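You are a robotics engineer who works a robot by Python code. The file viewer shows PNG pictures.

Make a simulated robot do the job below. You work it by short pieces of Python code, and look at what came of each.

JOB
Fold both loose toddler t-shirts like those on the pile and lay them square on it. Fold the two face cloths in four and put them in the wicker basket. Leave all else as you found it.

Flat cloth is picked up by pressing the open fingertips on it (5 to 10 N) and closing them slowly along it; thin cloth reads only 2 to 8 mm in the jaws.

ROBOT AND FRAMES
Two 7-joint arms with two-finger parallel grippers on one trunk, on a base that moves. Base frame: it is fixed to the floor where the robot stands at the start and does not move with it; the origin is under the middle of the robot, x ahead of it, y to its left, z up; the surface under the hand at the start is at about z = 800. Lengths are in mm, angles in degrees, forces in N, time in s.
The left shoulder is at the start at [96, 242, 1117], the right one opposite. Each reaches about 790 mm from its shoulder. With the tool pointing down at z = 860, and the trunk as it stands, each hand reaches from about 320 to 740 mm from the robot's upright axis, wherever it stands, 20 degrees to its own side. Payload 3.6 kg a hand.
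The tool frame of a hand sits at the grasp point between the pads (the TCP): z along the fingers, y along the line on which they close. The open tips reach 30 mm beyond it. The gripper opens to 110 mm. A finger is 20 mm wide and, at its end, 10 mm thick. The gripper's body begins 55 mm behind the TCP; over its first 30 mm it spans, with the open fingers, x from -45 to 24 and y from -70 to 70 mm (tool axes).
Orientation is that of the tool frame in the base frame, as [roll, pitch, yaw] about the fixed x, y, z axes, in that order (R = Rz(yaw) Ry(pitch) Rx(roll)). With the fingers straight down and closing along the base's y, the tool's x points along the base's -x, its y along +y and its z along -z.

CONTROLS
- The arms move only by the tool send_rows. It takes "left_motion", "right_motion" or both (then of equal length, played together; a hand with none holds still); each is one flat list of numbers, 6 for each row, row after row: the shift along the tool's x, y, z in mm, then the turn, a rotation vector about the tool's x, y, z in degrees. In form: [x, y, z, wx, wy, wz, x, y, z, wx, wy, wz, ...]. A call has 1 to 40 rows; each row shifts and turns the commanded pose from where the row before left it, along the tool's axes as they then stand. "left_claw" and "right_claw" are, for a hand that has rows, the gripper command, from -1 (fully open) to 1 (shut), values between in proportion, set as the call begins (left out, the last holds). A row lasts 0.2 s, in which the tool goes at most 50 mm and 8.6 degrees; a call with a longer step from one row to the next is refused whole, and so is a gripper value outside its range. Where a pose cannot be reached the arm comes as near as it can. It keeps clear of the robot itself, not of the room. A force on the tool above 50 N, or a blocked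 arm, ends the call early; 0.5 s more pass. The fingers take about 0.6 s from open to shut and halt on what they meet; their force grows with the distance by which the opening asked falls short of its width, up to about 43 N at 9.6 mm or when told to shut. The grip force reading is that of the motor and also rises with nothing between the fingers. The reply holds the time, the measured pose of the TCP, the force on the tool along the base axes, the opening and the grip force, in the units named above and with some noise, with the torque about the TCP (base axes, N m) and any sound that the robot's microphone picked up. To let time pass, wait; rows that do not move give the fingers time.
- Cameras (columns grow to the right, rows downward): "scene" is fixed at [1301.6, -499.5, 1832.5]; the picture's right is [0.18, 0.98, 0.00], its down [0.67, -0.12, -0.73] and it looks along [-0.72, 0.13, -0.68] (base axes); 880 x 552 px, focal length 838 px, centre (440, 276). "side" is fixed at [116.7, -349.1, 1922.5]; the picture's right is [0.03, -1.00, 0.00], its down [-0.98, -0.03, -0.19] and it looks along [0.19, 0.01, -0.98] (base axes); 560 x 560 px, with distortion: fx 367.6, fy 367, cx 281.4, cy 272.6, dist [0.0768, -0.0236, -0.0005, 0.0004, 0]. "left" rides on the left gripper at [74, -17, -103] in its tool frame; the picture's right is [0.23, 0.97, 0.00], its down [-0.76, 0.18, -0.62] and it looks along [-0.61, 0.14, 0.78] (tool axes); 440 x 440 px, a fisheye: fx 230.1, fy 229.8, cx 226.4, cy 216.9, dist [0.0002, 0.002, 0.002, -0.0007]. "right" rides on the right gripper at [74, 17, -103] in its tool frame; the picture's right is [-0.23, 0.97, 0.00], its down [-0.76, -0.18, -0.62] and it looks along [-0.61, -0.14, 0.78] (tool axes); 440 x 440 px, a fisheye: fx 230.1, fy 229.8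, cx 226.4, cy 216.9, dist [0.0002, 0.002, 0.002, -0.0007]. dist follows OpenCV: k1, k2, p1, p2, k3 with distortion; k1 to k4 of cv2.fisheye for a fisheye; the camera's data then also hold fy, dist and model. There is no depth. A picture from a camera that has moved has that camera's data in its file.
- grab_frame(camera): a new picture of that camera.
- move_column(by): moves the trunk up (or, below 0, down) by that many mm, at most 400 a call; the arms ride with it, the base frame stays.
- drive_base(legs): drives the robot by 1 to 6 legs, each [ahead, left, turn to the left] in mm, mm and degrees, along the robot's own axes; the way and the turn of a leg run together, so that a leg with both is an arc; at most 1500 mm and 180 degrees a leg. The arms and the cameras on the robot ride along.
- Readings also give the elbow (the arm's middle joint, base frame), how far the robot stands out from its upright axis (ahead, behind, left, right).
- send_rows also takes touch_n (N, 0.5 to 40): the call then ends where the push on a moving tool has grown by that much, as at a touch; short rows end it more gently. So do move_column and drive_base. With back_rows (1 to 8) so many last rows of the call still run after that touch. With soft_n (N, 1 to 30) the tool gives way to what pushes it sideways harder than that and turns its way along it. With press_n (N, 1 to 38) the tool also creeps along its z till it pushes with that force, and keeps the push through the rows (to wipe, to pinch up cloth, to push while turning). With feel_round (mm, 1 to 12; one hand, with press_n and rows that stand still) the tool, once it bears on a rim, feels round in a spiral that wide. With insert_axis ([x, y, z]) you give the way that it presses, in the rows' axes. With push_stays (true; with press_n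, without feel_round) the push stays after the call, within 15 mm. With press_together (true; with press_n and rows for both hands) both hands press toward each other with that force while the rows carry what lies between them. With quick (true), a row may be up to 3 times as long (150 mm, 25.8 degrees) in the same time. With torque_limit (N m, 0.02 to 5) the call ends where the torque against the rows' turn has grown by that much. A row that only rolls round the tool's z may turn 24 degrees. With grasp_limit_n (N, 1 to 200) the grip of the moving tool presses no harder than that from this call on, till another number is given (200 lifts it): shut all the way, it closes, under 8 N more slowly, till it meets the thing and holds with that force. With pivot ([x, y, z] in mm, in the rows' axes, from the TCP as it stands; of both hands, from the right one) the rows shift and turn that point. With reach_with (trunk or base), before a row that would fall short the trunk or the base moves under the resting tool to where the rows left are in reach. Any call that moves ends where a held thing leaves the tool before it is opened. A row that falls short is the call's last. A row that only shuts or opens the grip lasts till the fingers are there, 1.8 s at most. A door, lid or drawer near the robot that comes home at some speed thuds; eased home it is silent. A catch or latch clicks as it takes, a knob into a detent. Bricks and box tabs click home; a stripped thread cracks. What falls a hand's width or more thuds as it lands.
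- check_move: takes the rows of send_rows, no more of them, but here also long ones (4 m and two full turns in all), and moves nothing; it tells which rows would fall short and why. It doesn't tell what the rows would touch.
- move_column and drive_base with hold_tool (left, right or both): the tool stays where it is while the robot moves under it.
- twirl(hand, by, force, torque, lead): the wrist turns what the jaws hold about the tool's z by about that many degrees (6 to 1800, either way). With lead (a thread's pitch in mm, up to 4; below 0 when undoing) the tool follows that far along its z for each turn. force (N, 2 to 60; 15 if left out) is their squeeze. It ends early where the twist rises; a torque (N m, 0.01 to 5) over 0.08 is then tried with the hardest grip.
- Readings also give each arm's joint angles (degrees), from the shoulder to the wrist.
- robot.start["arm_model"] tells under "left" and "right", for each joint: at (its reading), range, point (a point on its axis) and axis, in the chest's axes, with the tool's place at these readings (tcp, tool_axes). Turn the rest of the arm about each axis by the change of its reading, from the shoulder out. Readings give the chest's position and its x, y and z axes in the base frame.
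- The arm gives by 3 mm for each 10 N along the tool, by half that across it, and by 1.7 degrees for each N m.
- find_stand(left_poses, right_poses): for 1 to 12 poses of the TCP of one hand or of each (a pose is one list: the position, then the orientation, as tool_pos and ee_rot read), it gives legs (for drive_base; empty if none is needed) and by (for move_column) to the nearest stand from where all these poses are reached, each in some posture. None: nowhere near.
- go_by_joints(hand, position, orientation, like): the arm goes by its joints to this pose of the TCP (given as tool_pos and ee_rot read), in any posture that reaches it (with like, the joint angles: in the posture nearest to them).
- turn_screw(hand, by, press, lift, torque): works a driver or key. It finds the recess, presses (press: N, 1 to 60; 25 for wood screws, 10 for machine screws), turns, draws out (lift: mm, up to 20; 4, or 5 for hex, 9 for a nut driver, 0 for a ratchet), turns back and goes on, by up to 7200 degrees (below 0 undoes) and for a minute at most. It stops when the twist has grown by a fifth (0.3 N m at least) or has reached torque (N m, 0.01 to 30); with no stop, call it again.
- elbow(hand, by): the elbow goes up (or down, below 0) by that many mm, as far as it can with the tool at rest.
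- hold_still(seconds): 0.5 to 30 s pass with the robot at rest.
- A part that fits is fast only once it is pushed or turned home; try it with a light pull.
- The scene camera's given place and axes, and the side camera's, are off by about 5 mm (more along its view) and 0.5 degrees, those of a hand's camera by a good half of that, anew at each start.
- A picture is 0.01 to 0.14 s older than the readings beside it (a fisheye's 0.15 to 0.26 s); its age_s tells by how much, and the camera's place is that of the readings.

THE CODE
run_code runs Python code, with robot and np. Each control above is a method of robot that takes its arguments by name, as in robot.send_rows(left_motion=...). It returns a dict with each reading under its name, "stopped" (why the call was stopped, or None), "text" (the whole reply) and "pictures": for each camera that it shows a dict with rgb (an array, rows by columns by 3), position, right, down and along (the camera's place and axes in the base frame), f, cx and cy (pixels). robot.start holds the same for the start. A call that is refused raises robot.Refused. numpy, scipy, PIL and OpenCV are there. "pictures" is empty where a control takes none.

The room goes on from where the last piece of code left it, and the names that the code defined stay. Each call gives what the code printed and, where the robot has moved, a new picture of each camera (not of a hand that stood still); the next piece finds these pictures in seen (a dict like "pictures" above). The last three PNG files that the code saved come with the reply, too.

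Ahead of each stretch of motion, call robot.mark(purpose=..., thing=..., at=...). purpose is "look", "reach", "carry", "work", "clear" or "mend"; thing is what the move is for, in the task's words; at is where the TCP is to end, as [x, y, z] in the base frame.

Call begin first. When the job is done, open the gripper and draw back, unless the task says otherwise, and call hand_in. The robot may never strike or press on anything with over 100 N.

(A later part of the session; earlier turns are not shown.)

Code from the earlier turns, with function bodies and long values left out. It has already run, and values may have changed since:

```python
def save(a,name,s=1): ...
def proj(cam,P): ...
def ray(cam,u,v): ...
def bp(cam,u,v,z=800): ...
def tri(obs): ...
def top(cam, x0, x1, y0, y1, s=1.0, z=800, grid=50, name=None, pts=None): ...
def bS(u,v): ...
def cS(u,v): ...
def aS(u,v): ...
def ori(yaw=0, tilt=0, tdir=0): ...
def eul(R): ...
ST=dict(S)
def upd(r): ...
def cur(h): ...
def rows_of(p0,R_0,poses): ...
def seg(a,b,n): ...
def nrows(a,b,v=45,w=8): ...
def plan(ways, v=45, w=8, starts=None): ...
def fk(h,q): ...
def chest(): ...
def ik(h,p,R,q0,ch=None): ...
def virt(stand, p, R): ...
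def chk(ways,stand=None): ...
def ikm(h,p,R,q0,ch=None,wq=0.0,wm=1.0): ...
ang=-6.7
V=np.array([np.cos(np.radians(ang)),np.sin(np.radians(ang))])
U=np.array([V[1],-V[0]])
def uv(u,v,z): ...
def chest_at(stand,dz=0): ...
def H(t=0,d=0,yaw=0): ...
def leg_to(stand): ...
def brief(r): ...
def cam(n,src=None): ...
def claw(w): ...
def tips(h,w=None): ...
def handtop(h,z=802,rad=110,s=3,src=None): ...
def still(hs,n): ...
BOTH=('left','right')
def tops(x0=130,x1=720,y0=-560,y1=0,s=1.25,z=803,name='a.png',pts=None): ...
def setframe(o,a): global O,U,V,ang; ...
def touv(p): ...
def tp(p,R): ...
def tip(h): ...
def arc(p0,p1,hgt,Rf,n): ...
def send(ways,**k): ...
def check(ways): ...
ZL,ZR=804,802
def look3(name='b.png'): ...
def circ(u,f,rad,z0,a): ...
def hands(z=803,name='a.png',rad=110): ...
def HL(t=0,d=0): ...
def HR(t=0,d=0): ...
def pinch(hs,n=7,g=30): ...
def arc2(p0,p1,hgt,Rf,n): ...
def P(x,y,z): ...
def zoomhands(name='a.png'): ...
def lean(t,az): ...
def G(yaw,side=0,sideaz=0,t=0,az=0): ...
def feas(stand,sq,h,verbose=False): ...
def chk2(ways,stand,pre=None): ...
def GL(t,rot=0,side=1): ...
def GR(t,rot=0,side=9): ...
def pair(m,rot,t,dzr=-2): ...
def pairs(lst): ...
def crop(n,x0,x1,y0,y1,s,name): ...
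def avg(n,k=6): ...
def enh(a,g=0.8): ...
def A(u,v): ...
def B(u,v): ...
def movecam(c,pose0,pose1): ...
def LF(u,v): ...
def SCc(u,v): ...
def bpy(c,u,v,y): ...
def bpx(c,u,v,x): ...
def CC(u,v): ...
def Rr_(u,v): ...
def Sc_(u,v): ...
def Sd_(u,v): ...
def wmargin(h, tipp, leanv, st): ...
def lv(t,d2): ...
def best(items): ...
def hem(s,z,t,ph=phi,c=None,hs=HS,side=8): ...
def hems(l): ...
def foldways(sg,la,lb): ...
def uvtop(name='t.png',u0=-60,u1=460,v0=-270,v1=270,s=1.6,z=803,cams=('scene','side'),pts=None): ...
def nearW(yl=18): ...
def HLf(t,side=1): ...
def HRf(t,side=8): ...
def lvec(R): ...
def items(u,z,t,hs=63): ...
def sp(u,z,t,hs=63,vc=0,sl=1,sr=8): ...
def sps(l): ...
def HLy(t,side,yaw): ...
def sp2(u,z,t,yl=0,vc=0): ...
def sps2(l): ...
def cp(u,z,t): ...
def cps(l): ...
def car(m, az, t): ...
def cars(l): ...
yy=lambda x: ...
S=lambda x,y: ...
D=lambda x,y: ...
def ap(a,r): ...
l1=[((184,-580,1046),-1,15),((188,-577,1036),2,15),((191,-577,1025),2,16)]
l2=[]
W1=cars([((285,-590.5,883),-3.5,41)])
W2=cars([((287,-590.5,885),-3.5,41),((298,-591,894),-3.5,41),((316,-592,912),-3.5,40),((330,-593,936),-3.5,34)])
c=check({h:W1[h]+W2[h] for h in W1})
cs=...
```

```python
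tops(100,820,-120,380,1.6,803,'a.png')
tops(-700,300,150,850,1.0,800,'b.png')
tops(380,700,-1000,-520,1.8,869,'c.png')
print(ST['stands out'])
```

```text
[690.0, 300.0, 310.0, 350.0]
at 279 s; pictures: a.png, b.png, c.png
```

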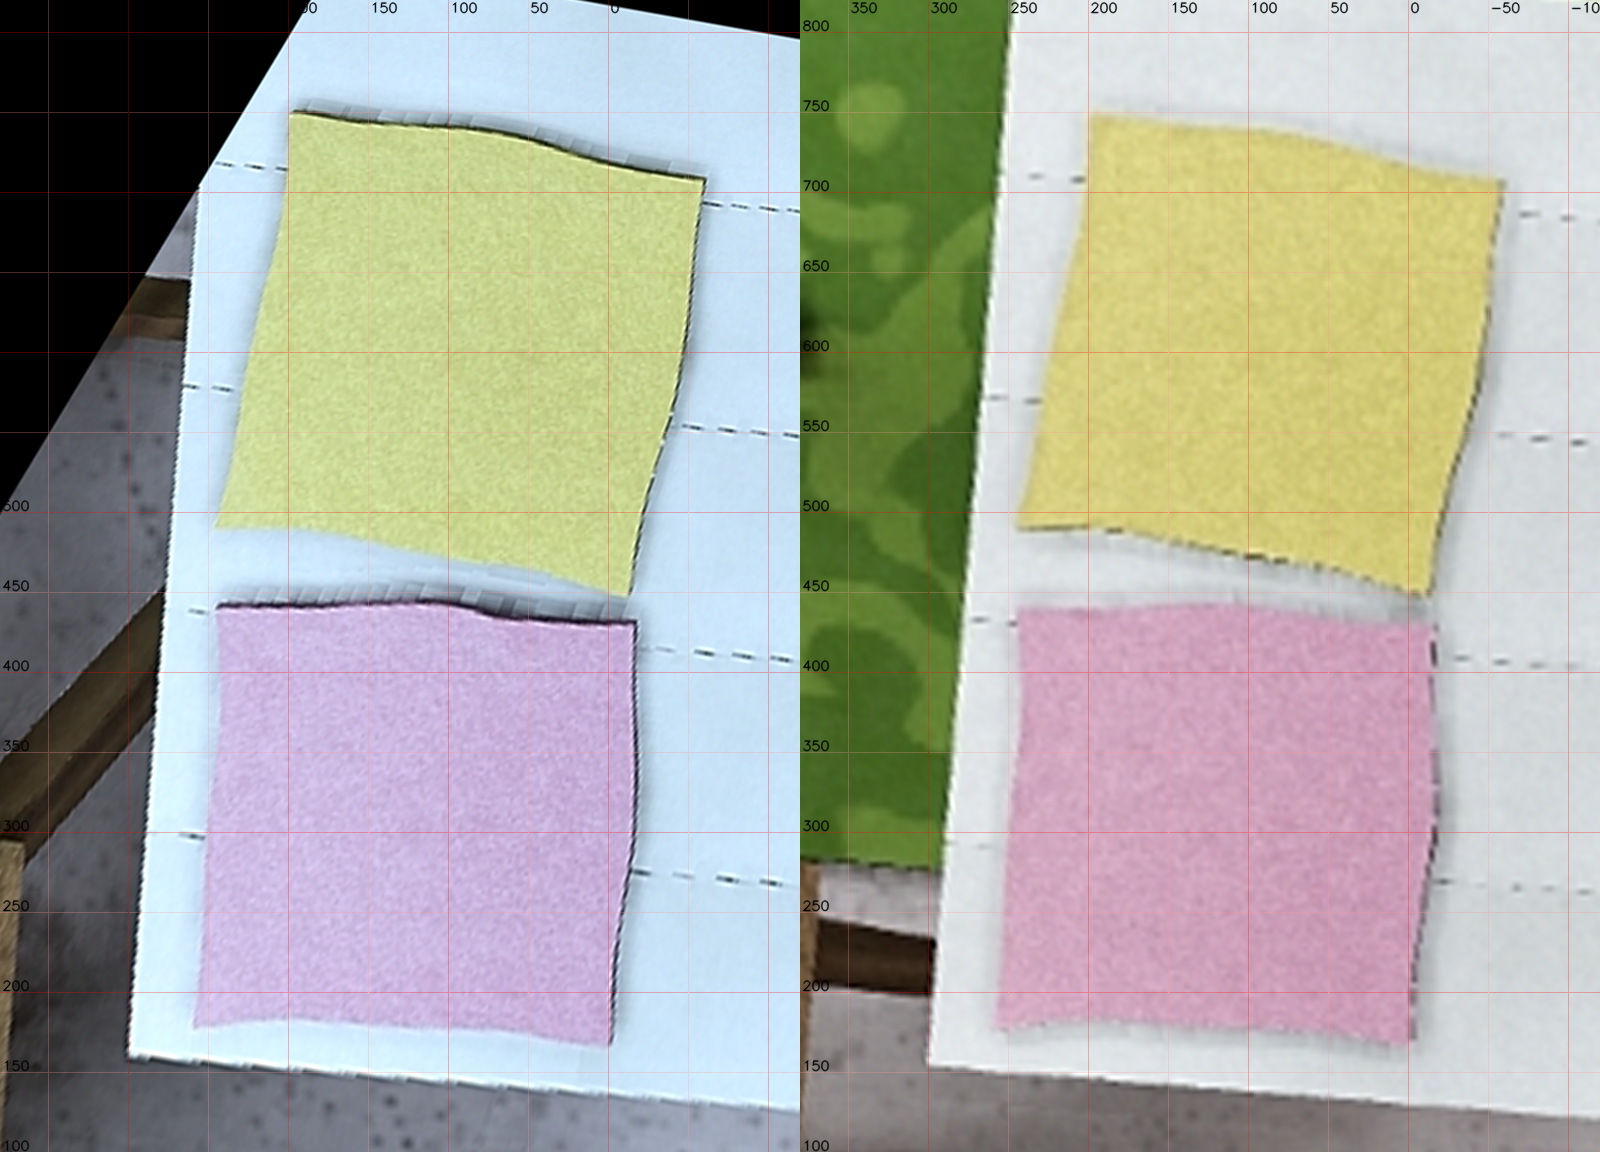

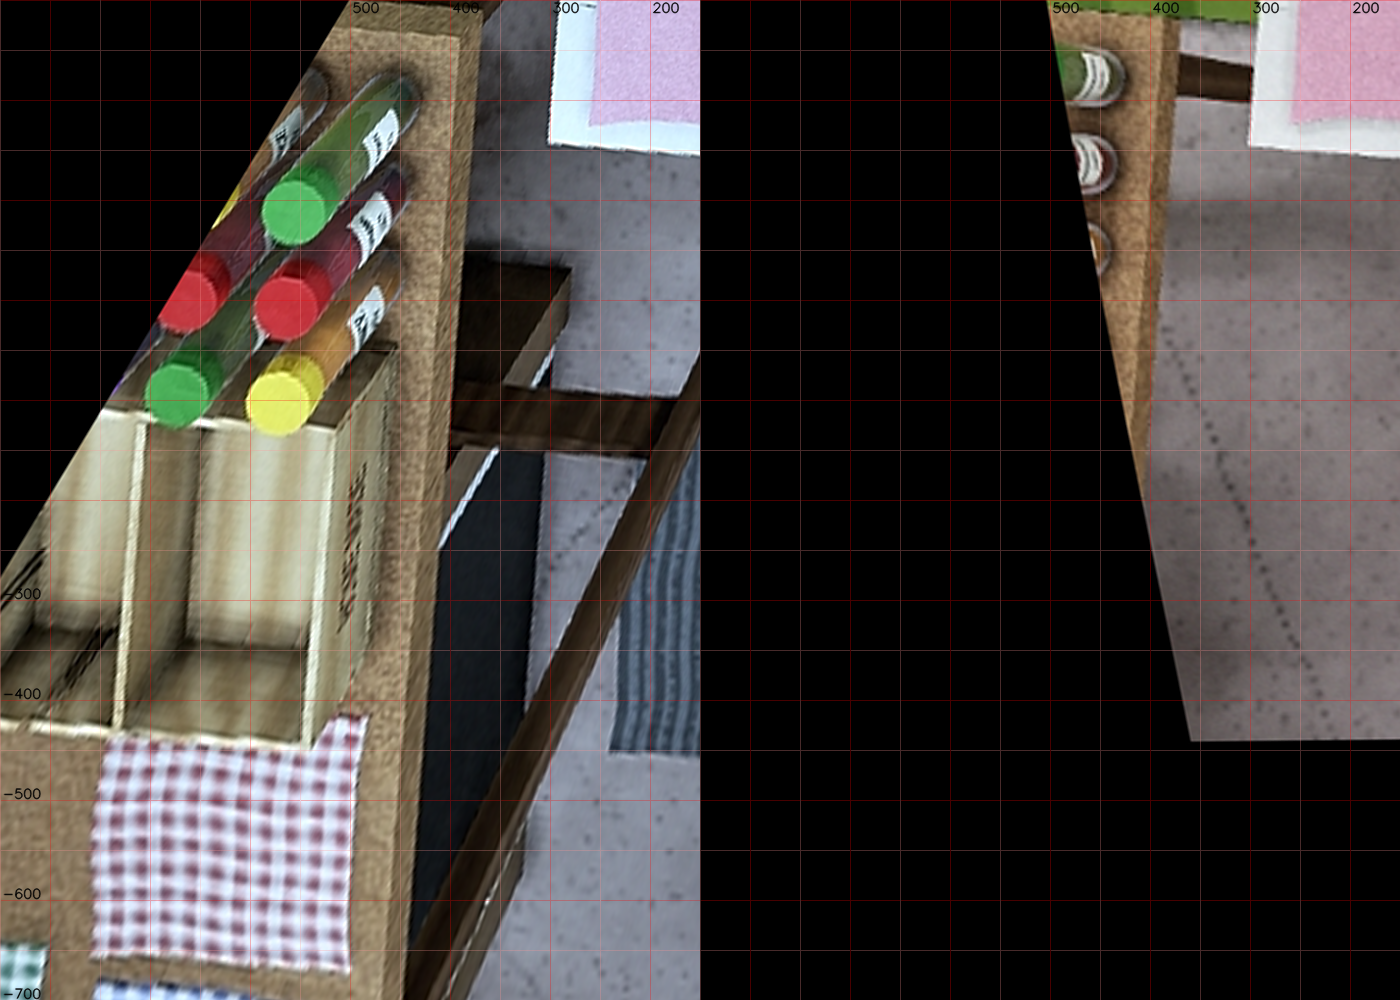

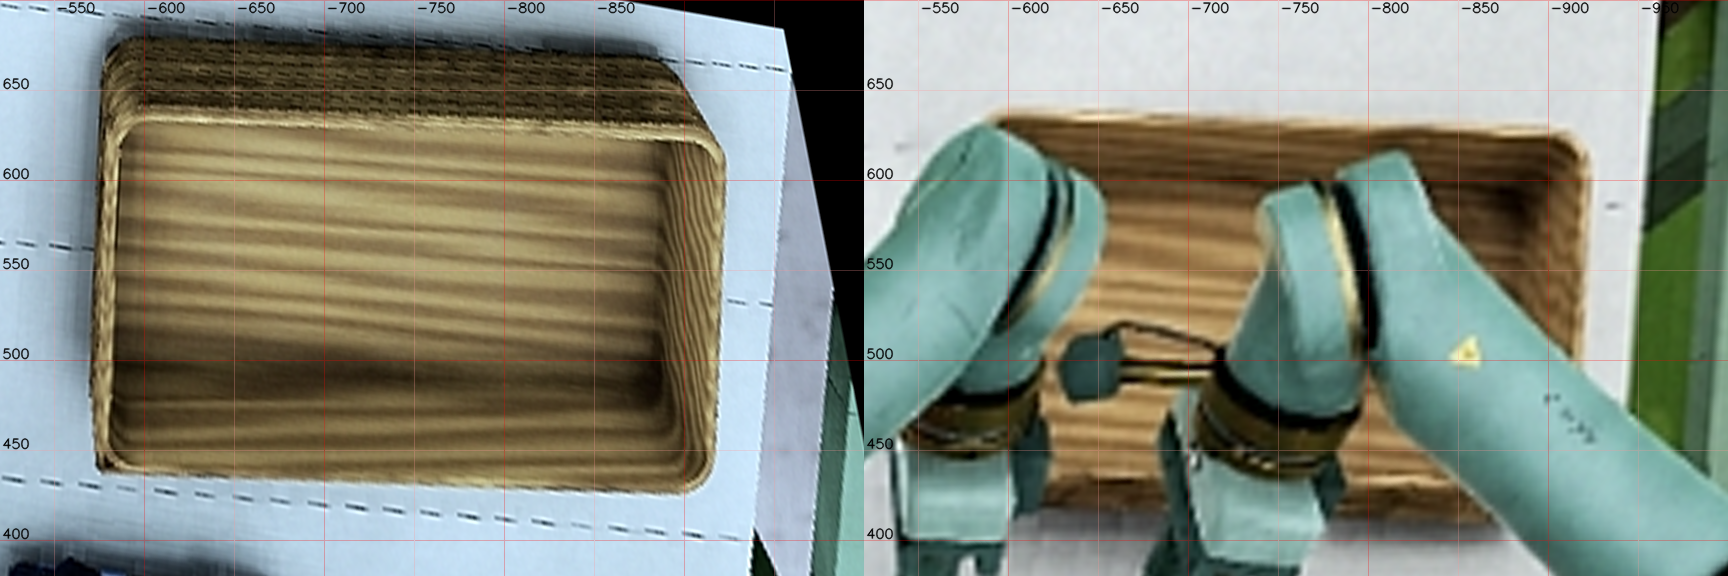

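```python
def Hc(t,az,camaz): return lean(t,az)*ori(camaz-180)
def d2(az): return np.array([np.cos(np.radians(az)),np.sin(np.radians(az))])
def it(h,p,t,az): return (h,np.array(p,float),lv(t,d2(az)))
xs,ys,hs_=np.meshgrid(np.arange(-220,-60,10),np.arange(-80,50,10),np.arange(-5,26,2.5)); SS=np.stack([xs.ravel(),ys.ravel(),hs_.ravel()],1)
for D in (60,90):
    I=[it('right',(176,21,804),-3,-2.6),it('left',(187,236,804),-3,-2.6),it('right',(176+45-D,21,910),12,-2.6),it('left',(187+45-D,236,910),12,-2.6),
       it('right',(415-D,7,826),36,-2.6),it('left',(425-D,222,826),36,-2.6),it('right',(440-D,7,845),30,-2.6),it('left',(450-D,222,845),30,-2.6),
       it('right',(372-D,240,804),5,87),it('right',(372-D,10,830),36,-93),
       it('right',(457,9,804),-3,-9.7),it('left',(494,222,804),-3,-9.7)]
    M=np.array([wmargin(h,p,l,SS) for h,p,l in I]); m=M.min(0)
    for i in np.argsort(-m)[:5]: print(D,SS[i],np.round(M[:,i]))
print({k:v for k,v in ST.items() if 'elbow' in k})
```

```text
60 [-130.   40.   10.] [ -1.  14.  22.  40.  73.   5.  74.   3.  -4.  62. 108.  19.]
60 [-130.    30.    12.5] [ -2.  23.  18.  49.  81.  -3.  81.  -6.   4.  54. 115.  11.]
60 [-130.    20.    12.5] [ -0.  21.  25.  48.  77.  -3.  77.  -5.  -6.  56. 111.  11.]
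60 [-130.    40.    12.5] [ -4.  25.  11.  51.  84.  -4.  84.  -6.  13.  52. 119.  10.]
60 [-140.   40.   10.] [ 9. 23. 29. 49. 64. -4. 64. -7. -6. 71. 99. 10.]
90 [-140.    30.    12.5] [  7.  32.   5.  30.  99.  16.  99.  14.   6.  36. 107.   1.]
90 [-130.   10.   15.] [ -1.  31.   4.  28. 110.  17. 111.  15.   4.  22. 118.   2.]
90 [-130.   40.   10.] [ -1.  14.   2.  10. 100.  35. 101.  33.  -1.  35. 108.  19.]
90 [-140.   40.   10.] [ 9. 23.  8. 20. 91. 25. 92. 23. -1. 44. 99. 10.]
90 [-130.    30.    12.5] [ -2.  23.  -1.  20. 108.  26. 108.  24.   7.  27. 115.  11.]
{'left_elbow': [238.0, -342.0, 1128.1], 'right_elbow': [219.0, -862.8, 1135.0]}
at 279 s; pictures: none, as the robot has not moved
```

```python
cp_,cR_=chest()
for q in ([88,-2,-98,118,-146,115,34],[78,52,-76,112,-139,101,73],[100,12,-110,47,-130,144,36]):
    print('elbow',np.round(cp_+cR_@fk('left',np.array(q,float))[2][3]))
# pink frame: U = fold direction (away), V = left
setframe([172,128.5],87.4)
print(U,V,[np.round(touv(p)) for p in [(167,-1),(177,258),(442,244),(431,-16)]])
def FL(t): return Hc(t,ang-90,ang)
def f1(u,h,t,vl=108,vr=-108,dul=0): return tp(uv(u+dul,vl,ZL+h),FL(t)),tp(uv(u,vr,ZR+h),FL(t))
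def f1s(l): pp=[f1(*a) for a in l]; return {'left':[a for a,b in pp],'right':[b for a,b in pp]}
for Sa,Ld in [((-190,30,17),120),((-190,20,15),110),((-185,30,14),100)]:
    Sb=(Sa[0]+Ld*U[0],Sa[1]+Ld*U[1],Sa[2])
    pre={h:[virt(Sa,*f1(9,125,0)[i])] for i,h in enumerate(BOTH)}
    print(Sa,chk2(f1s([(9,20,-3),(9,0,-3),(0,60,0),(-8,112,14)]),Sa,pre)[:400])
    print('  ',chk2(f1s([(-8+Ld,112,14),(150,85,26),(182,22,38),(212,40,32)]),Sb,pre)[:400])
    for camaz in (ang-90,ang+90):
        W2={'right':[f1(212,60,25)[1],tp(uv(138,40,870),Hc(10,ang-90,(ang+camaz)/2)),tp(uv(138,122,830),Hc(5,ang,camaz)),tp(uv(138,122,803),Hc(5,ang,camaz)),tp(uv(138,20,910),Hc(18,ang+180,camaz)),tp(uv(138,-112,830),Hc(38,ang+180,camaz)),tp(uv(138,-118,806),Hc(10,ang+180,camaz))],
            'left':[f1(212,60,25)[0]]+[tp(uv(260,260,960),FL(10))]*6}
        print('     ',round(camaz),chk2(W2,Sb,pre)[:400])
```

```text
elbow [ 224. -380. 1034.]
elbow [ 130. -109. 1033.]
elbow [ 236. -303. 1092.]
[ 0.99897057 -0.04536299] [0.04536299 0.99897057] [array([   1., -130.]), array([ -1., 130.]), array([264., 128.]), array([ 265., -133.])]
(-190, 30, 17) every row is in reach
   every row is in reach
      -3 every row is in reach
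      177 every row is in reach
(-190, 20, 15) every row is in reach
   every row is in reach
      -3 every row is in reach
      177 every row is in reach
(-185, 30, 14) every row is in reach
   every row is in reach
      -3 every row is in reach
      177 every row is in reach
at 279 s; pictures: scene, side
```

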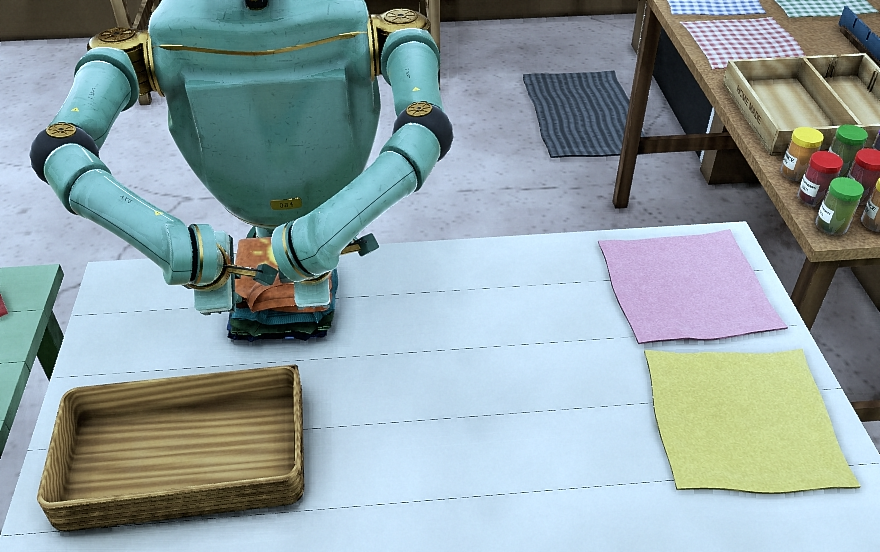

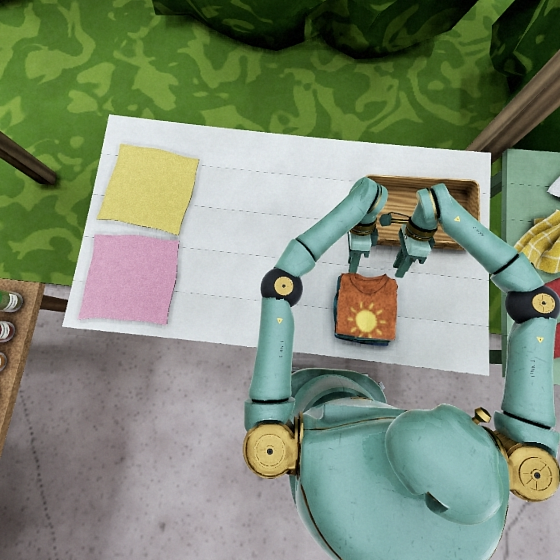

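```python
Sa=(-190,20,15); Ld=110
hv=f1(10,16,-3,dul=3)
robot.mark(purpose='reach',thing='pink face cloth (near corners)',at=hv[0][0].tolist())
r=brief(robot.drive_base(legs=[leg_to(Sa)]))
mid=f1(22,60,4,dul=3)
kw=plan({'left':[mid[0],hv[0]],'right':[mid[1],hv[1]]},v=[42,26])
c=robot.check_move(**kw)['text']; print(c)
if c.startswith('every') and not r['stopped']:
    brief(robot.send_rows(**kw,left_claw=claw(29.5),right_claw=claw(29.5)))
    print(ST['left_elbow']); zoomhands(); hands(804,'b.png',60)
    crop('scene',210,360,215,355,6,'c.png')
```

```text
t 282.4 stopped None base [-185.6, 20.7, 14.5] trunk [-232.0, 531.0]
  left [307.9, 209.1, 961.0] [-145.5, 1.8, 104.6] F [0.1, -0.4, -0.1] w 26.0 g 0.2 q [105, 5, -96, 50, -114, 143, 82]
  right [334.9, 84.8, 960.3] [-145.9, -5.0, 99.8] F [-0.6, 0.1, -0.1] w 26.4 g 0.0 q [107, 13, -99, 59, -100, 130, -85]
every row is in reach
t 284.8 stopped None base [-185.7, 20.7, 14.5] trunk [-232.0, 531.0]
  left [189.3, 235.8, 850.3] [176.7, 0.1, 87.3] F [0.0, -0.3, -0.1] w 29.8 g 0.1 q [87, 36, -87, 121, -142, 109, 122]
  right [175.6, 21.0, 847.4] [177.0, -0.1, 87.5] F [-0.5, 0.3, 0.4] w 29.4 g 0.0 q [95, 31, -100, 132, -139, 103, -2]
  >> left joints allow a turn about the tool's z of: [320.0, -60.0] | right joints allow a turn about the tool's z of: [190.0, -190.0]
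[53.9, 497.9, 1042.0]
at 285 s; pictures: scene, right, left, side, a.png, b.png, c.png
```

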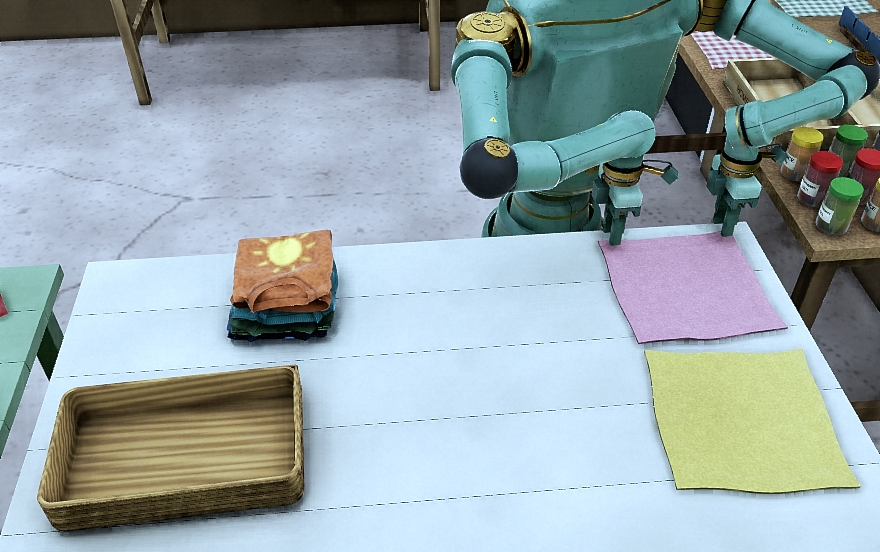

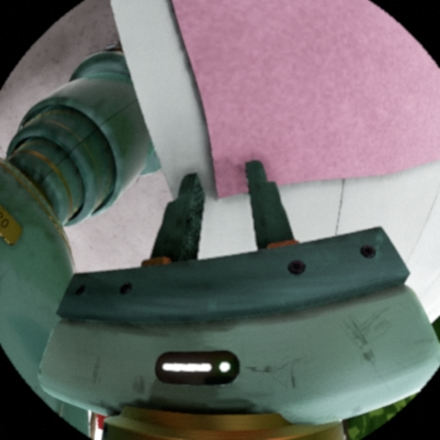

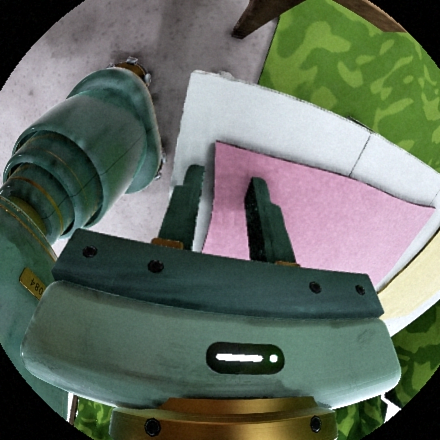

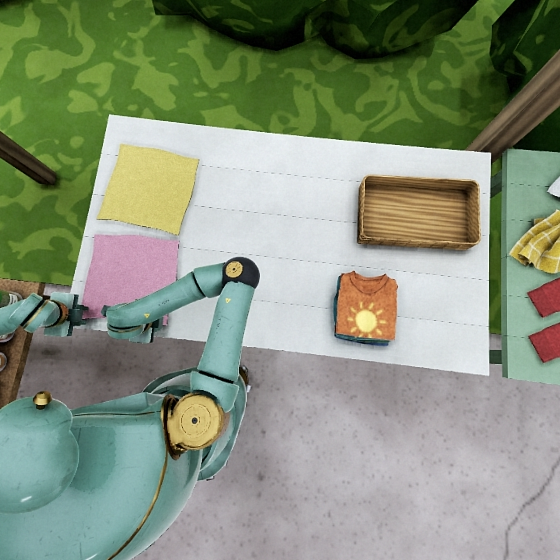

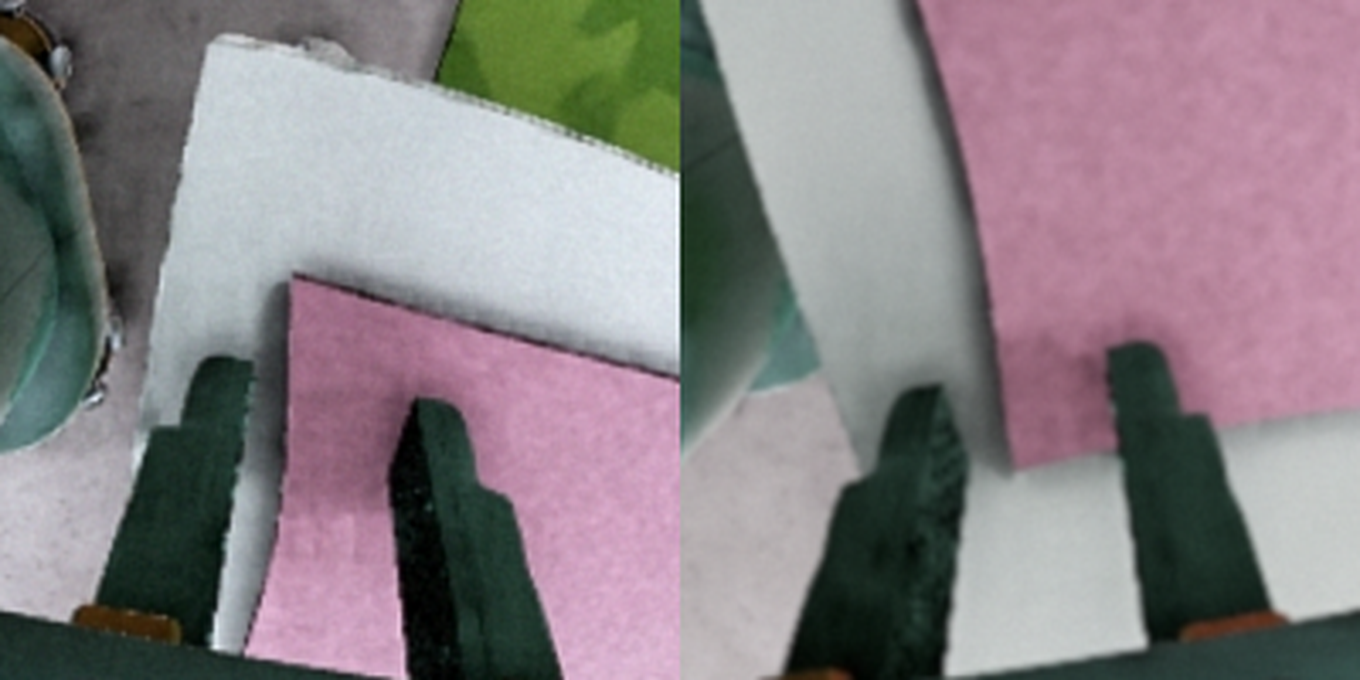

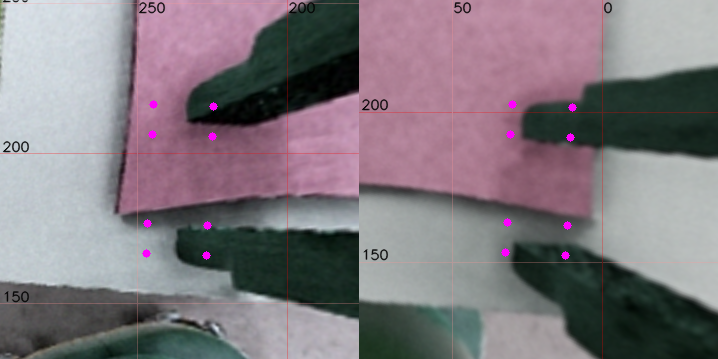

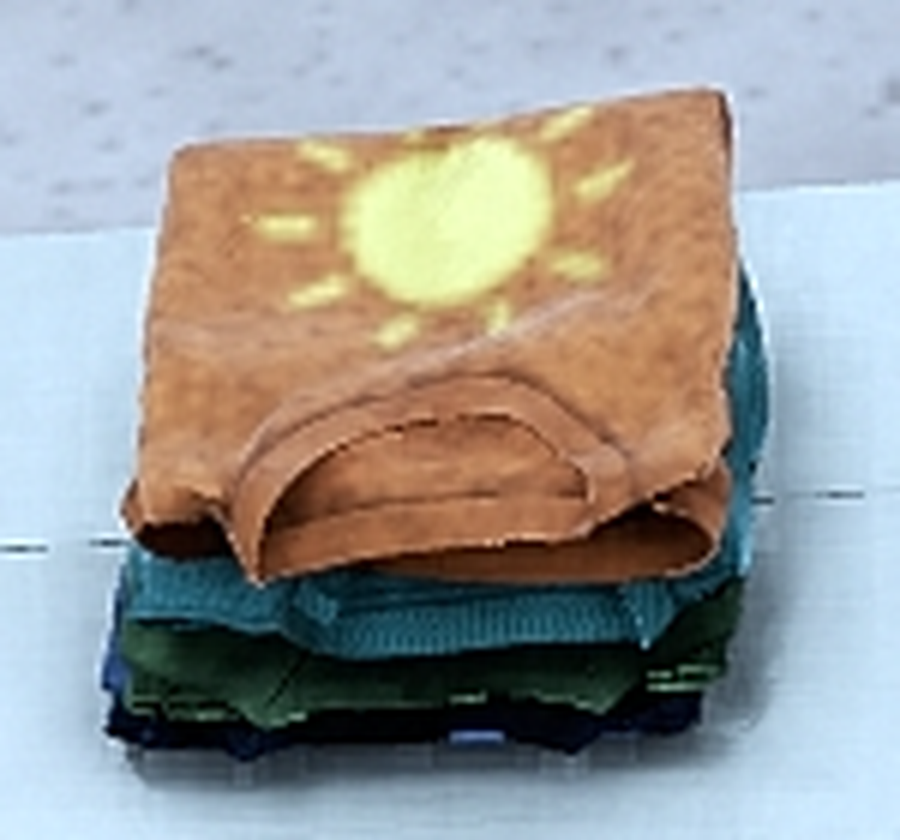

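```python
send({'left':[tp(uv(14,108,ZL+2),FL(-3.5))],'right':[tp(uv(11.5,-107,ZR+1.5),FL(-3.5))]})
pinch(BOTH)
zoomhands(); uvtop('t.png',-60,340,-180,180,2.2)
print(touv(tip('left')),tip('left')[2],touv(tip('right')),tip('right')[2])
```

```text
t 285.6 stopped None base [-185.7, 20.7, 14.5] trunk [-232.0, 531.0]
  left [188.6, 236.1, 836.7] [176.6, 0.1, 87.3] F [0.6, -0.5, 0.9] w 30.1 g 0.5 q [85, 36, -88, 120, -144, 108, 123]
  right [177.3, 21.1, 833.6] [176.6, 0.0, 87.5] F [-0.3, 0.5, 1.4] w 29.4 g 0.0 q [94, 30, -102, 131, -141, 102, -2]
  >> left joints allow a turn about the tool's z of: [320.0, -60.0] | right joints allow a turn about the tool's z of: [190.0, -200.0]
t 286.3 stopped None base [-185.7, 20.7, 14.5] trunk [-232.0, 531.0]
  left [188.8, 236.0, 835.4] [176.6, 0.1, 87.3] F [0.4, -0.6, 3.7] w 30.1 g 0.4 q [85, 36, -88, 120, -144, 108, 123]
  right [177.5, 20.7, 832.9] [176.5, 0.0, 87.6] F [-0.6, 1.9, 3.6] w 29.4 g 0.1 q [94, 30, -102, 131, -141, 102, -2]
  >> left joints allow a turn about the tool's z of: [320.0, -60.0] | right joints allow a turn about the tool's z of: [190.0, -210.0]
t 288.5 stopped None base [-185.6, 20.7, 14.5] trunk [-232.0, 531.0]
  left [188.5, 235.8, 839.7] [176.8, 0.2, 87.4] F [-0.7, -1.8, 7.2] w 4.7 g 25.4 q [85, 36, -88, 120, -144, 108, 123]
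  right [176.7, 20.6, 837.4] [176.1, 0.0, 87.0] F [-0.3, -0.6, 8.4] w 4.7 g 25.6 q [94, 30, -101, 131, -141, 103, -1]
  >> left joints allow a turn about the tool's z of: [320.0, -60.0] | right joints allow a turn about the tool's z of: [190.0, -200.0]
(np.float64(13.290210925072774), np.float64(107.83347518268111)) 809.746959559825 (np.float64(11.630237092580597), np.float64(-107.5899634096619)) 807.4694716349318
at 289 s; pictures: scene, right, left, side, a.png, t.png
```

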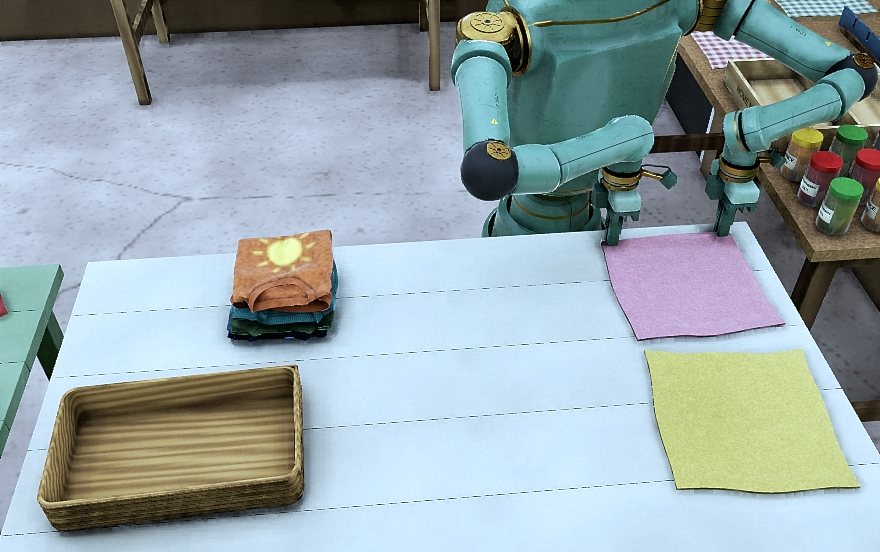

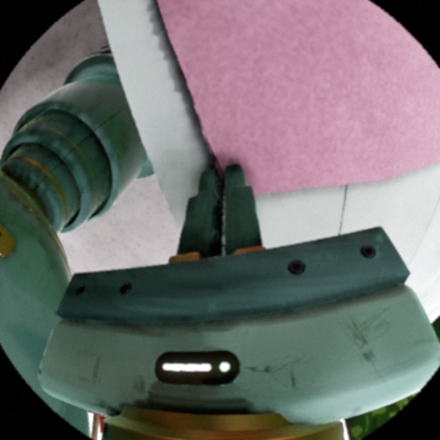

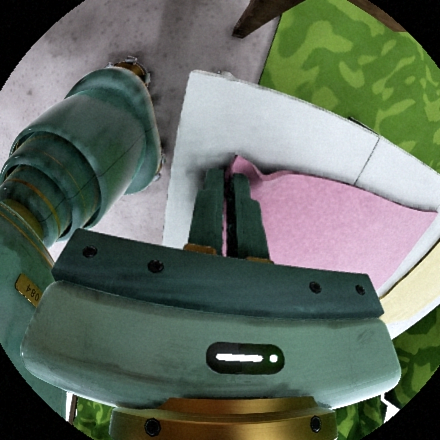

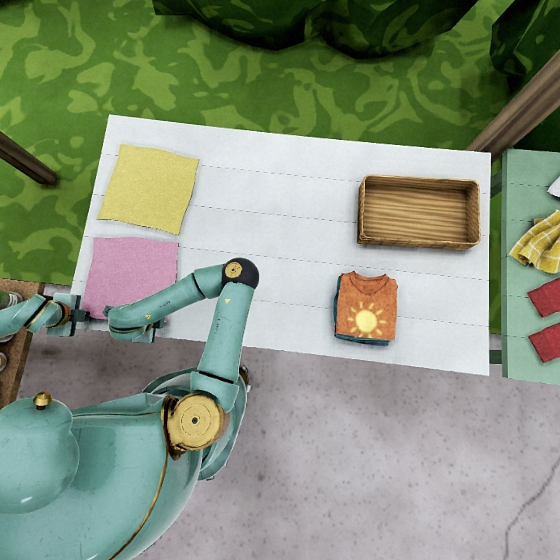

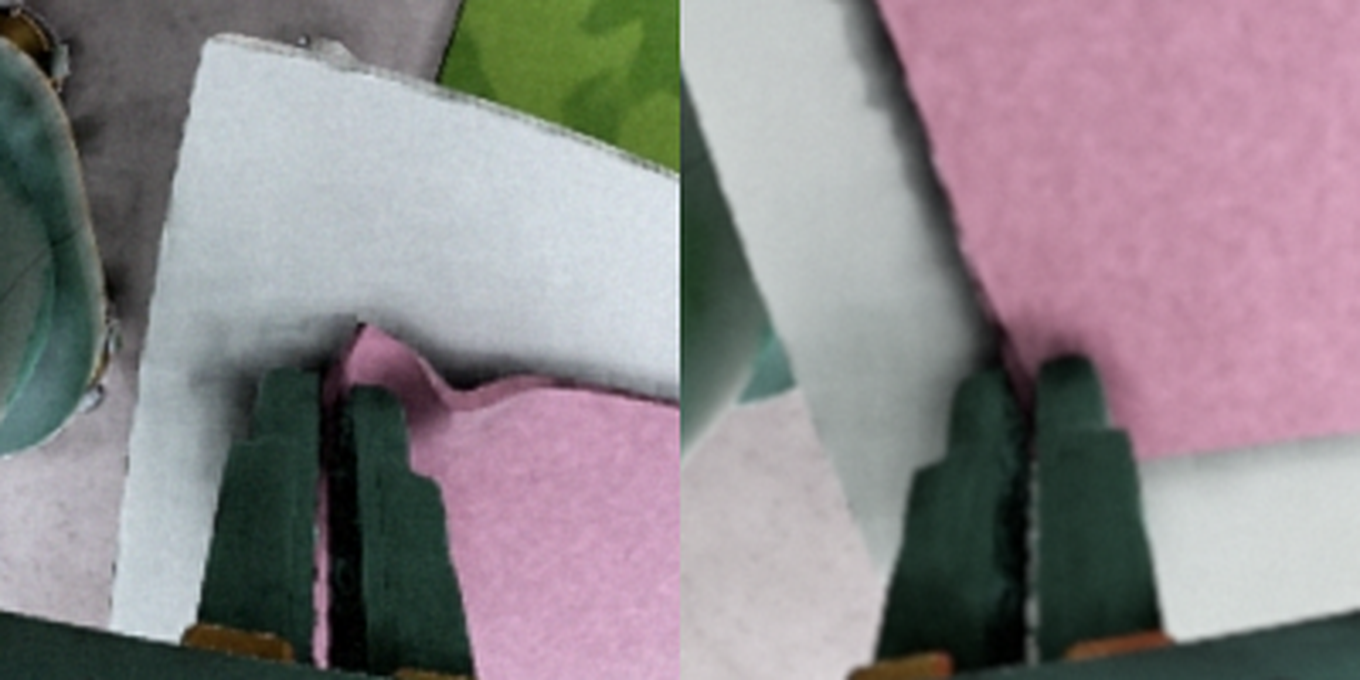

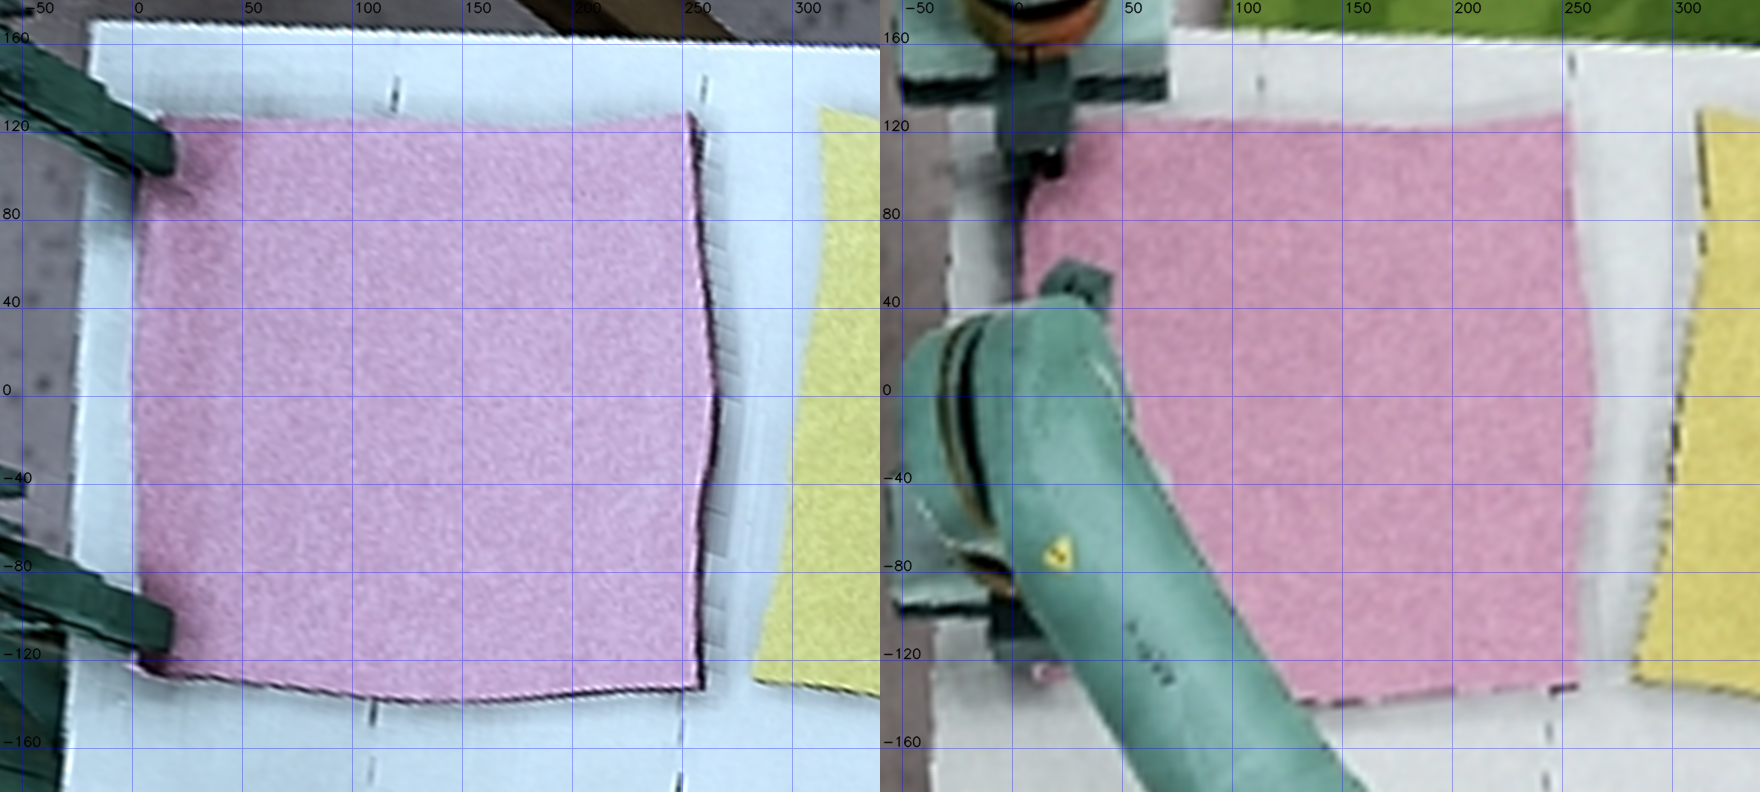

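```python
def f1(u,h,t,dul=2,vc=0): return tp(uv(u+dul,vc+108,ZL+h),FL(t)),tp(uv(u,vc-107.5,ZR+h),FL(t))
W=f1s([(10,18,-3),(5,40,0),(0,65,4),(-3,90,9),(-2,112,14)])
c=check(W); print(c)
if c.startswith('every'):
    robot.mark(purpose='work',thing='pink face cloth (first fold)',at=W['left'][-1][0].tolist())
    send(W); uvtop('t.png',-60,340,-180,180,2.2,806); zoomhands()
```

```text
every row is in reach
t 290.7 stopped None base [-185.7, 20.7, 14.5] trunk [-232.0, 531.0]
  left [183.4, 235.8, 940.4] [-166.1, -0.3, 87.3] F [0.6, -0.7, -0.3] w 2.8 g 25.1 q [99, 31, -84, 111, -123, 126, 110]
  right [173.3, 21.4, 940.6] [-165.7, 0.0, 87.7] F [-0.4, -0.5, -0.4] w 2.8 g 23.6 q [100, 34, -85, 125, -111, 109, -16]
  >> left joints allow a turn about the tool's z of: [290.0, -90.0] | right joints allow a turn about the tool's z of: [220.0, -160.0]
at 291 s; pictures: scene, right, left, side, t.png, a.png
```

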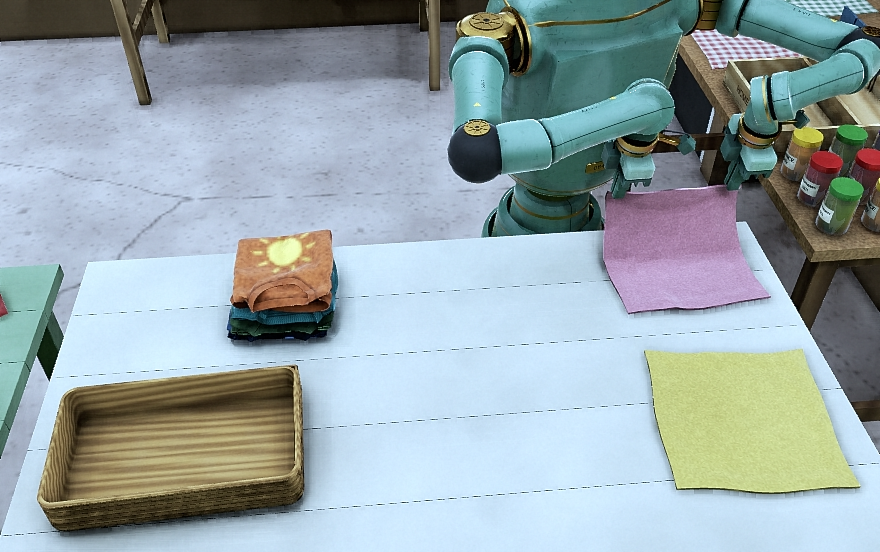

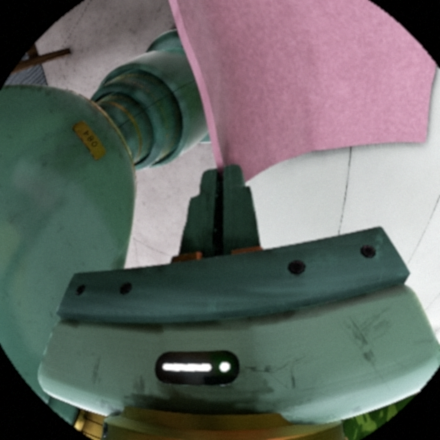

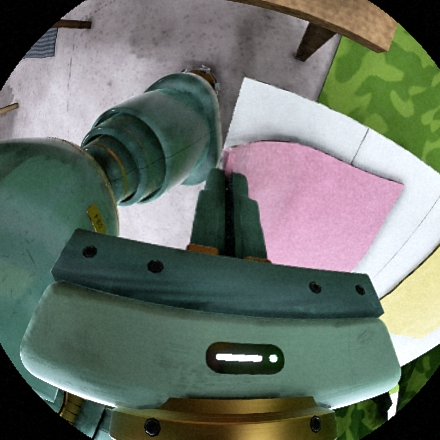

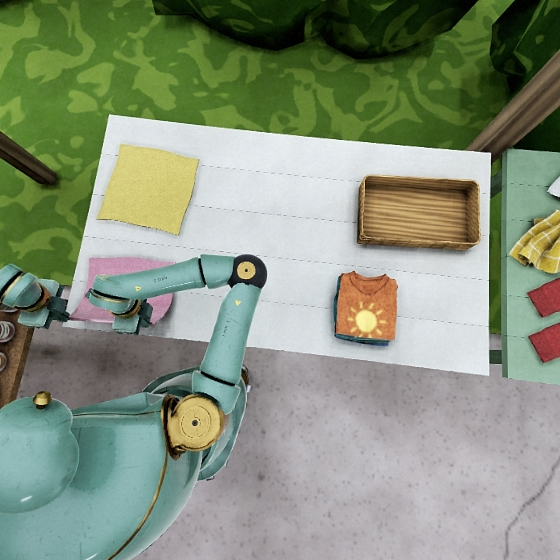

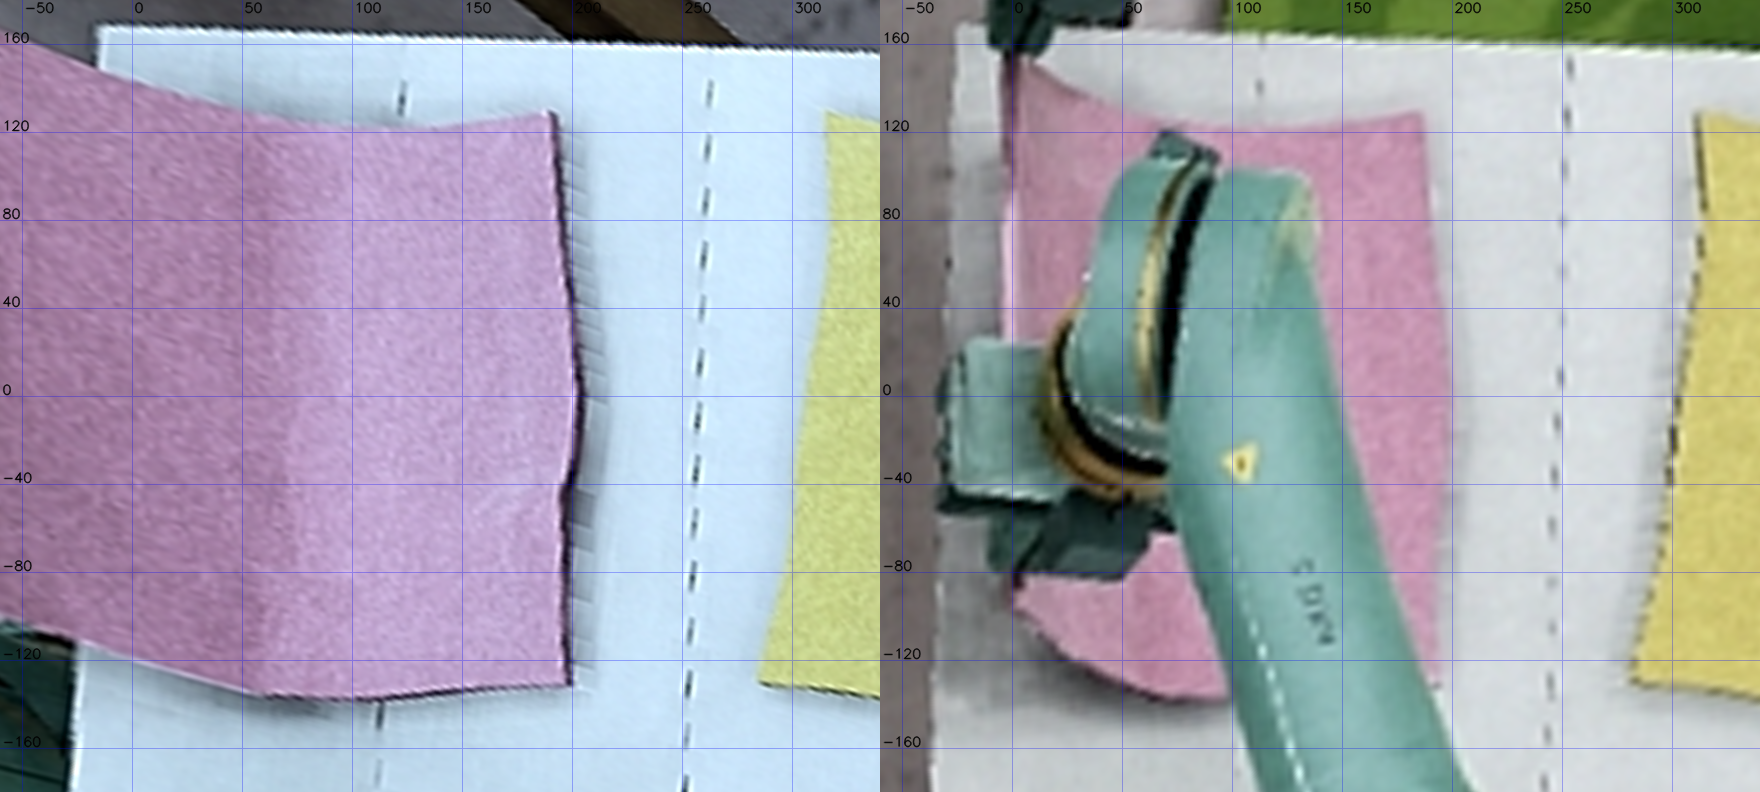

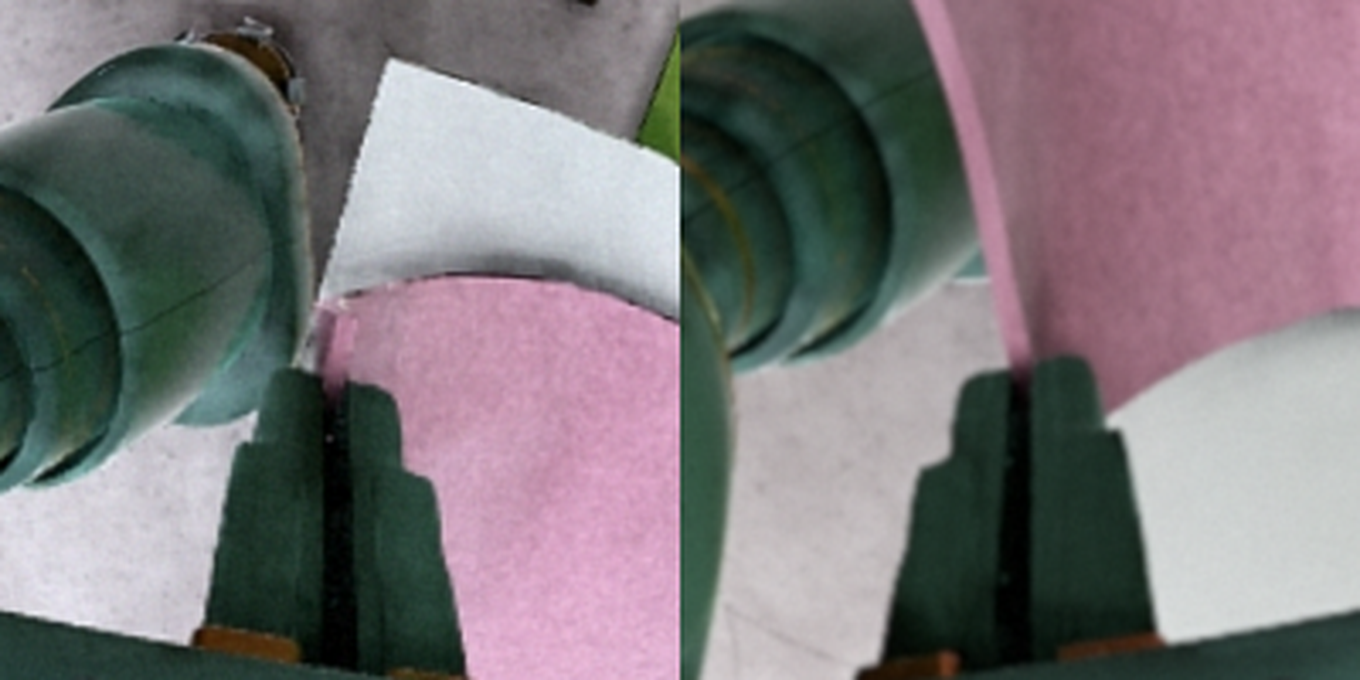

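```python
x,y,hd=ST['robot x, y, heading']
Sb=(x+105*U[0],y+105*U[1],hd)
robot.mark(purpose='work',thing='pink face cloth (first fold)',at=f1(180,24,38)[0][0].tolist())
brief(robot.drive_base(legs=[leg_to(Sb)]))
uvtop('t.png',-60,340,-180,180,2.2,806); zoomhands()
print(touv(tip('left')),tip('left')[2],touv(tip('right')),tip('right')[2])
```

```text
t 292.6 stopped None base [-86.2, 19.7, 14.8] trunk [-232.0, 531.0]
  left [290.7, 233.0, 940.9] [-165.9, -0.4, 87.3] F [0.3, -0.2, 0.0] w 2.8 g 24.9 q [100, 30, -84, 110, -123, 126, 109]
  right [280.2, 18.6, 940.5] [-165.7, 0.0, 87.8] F [-0.3, 0.1, -0.4] w 2.8 g 23.2 q [100, 34, -85, 125, -111, 109, -16]
(np.float64(106.52928967730688), np.float64(109.99289444023596)) 911.8045485943636 (np.float64(105.66421824082924), np.float64(-104.930321236449)) 911.429528057794
at 293 s; pictures: scene, right, left, side, t.png, a.png
```

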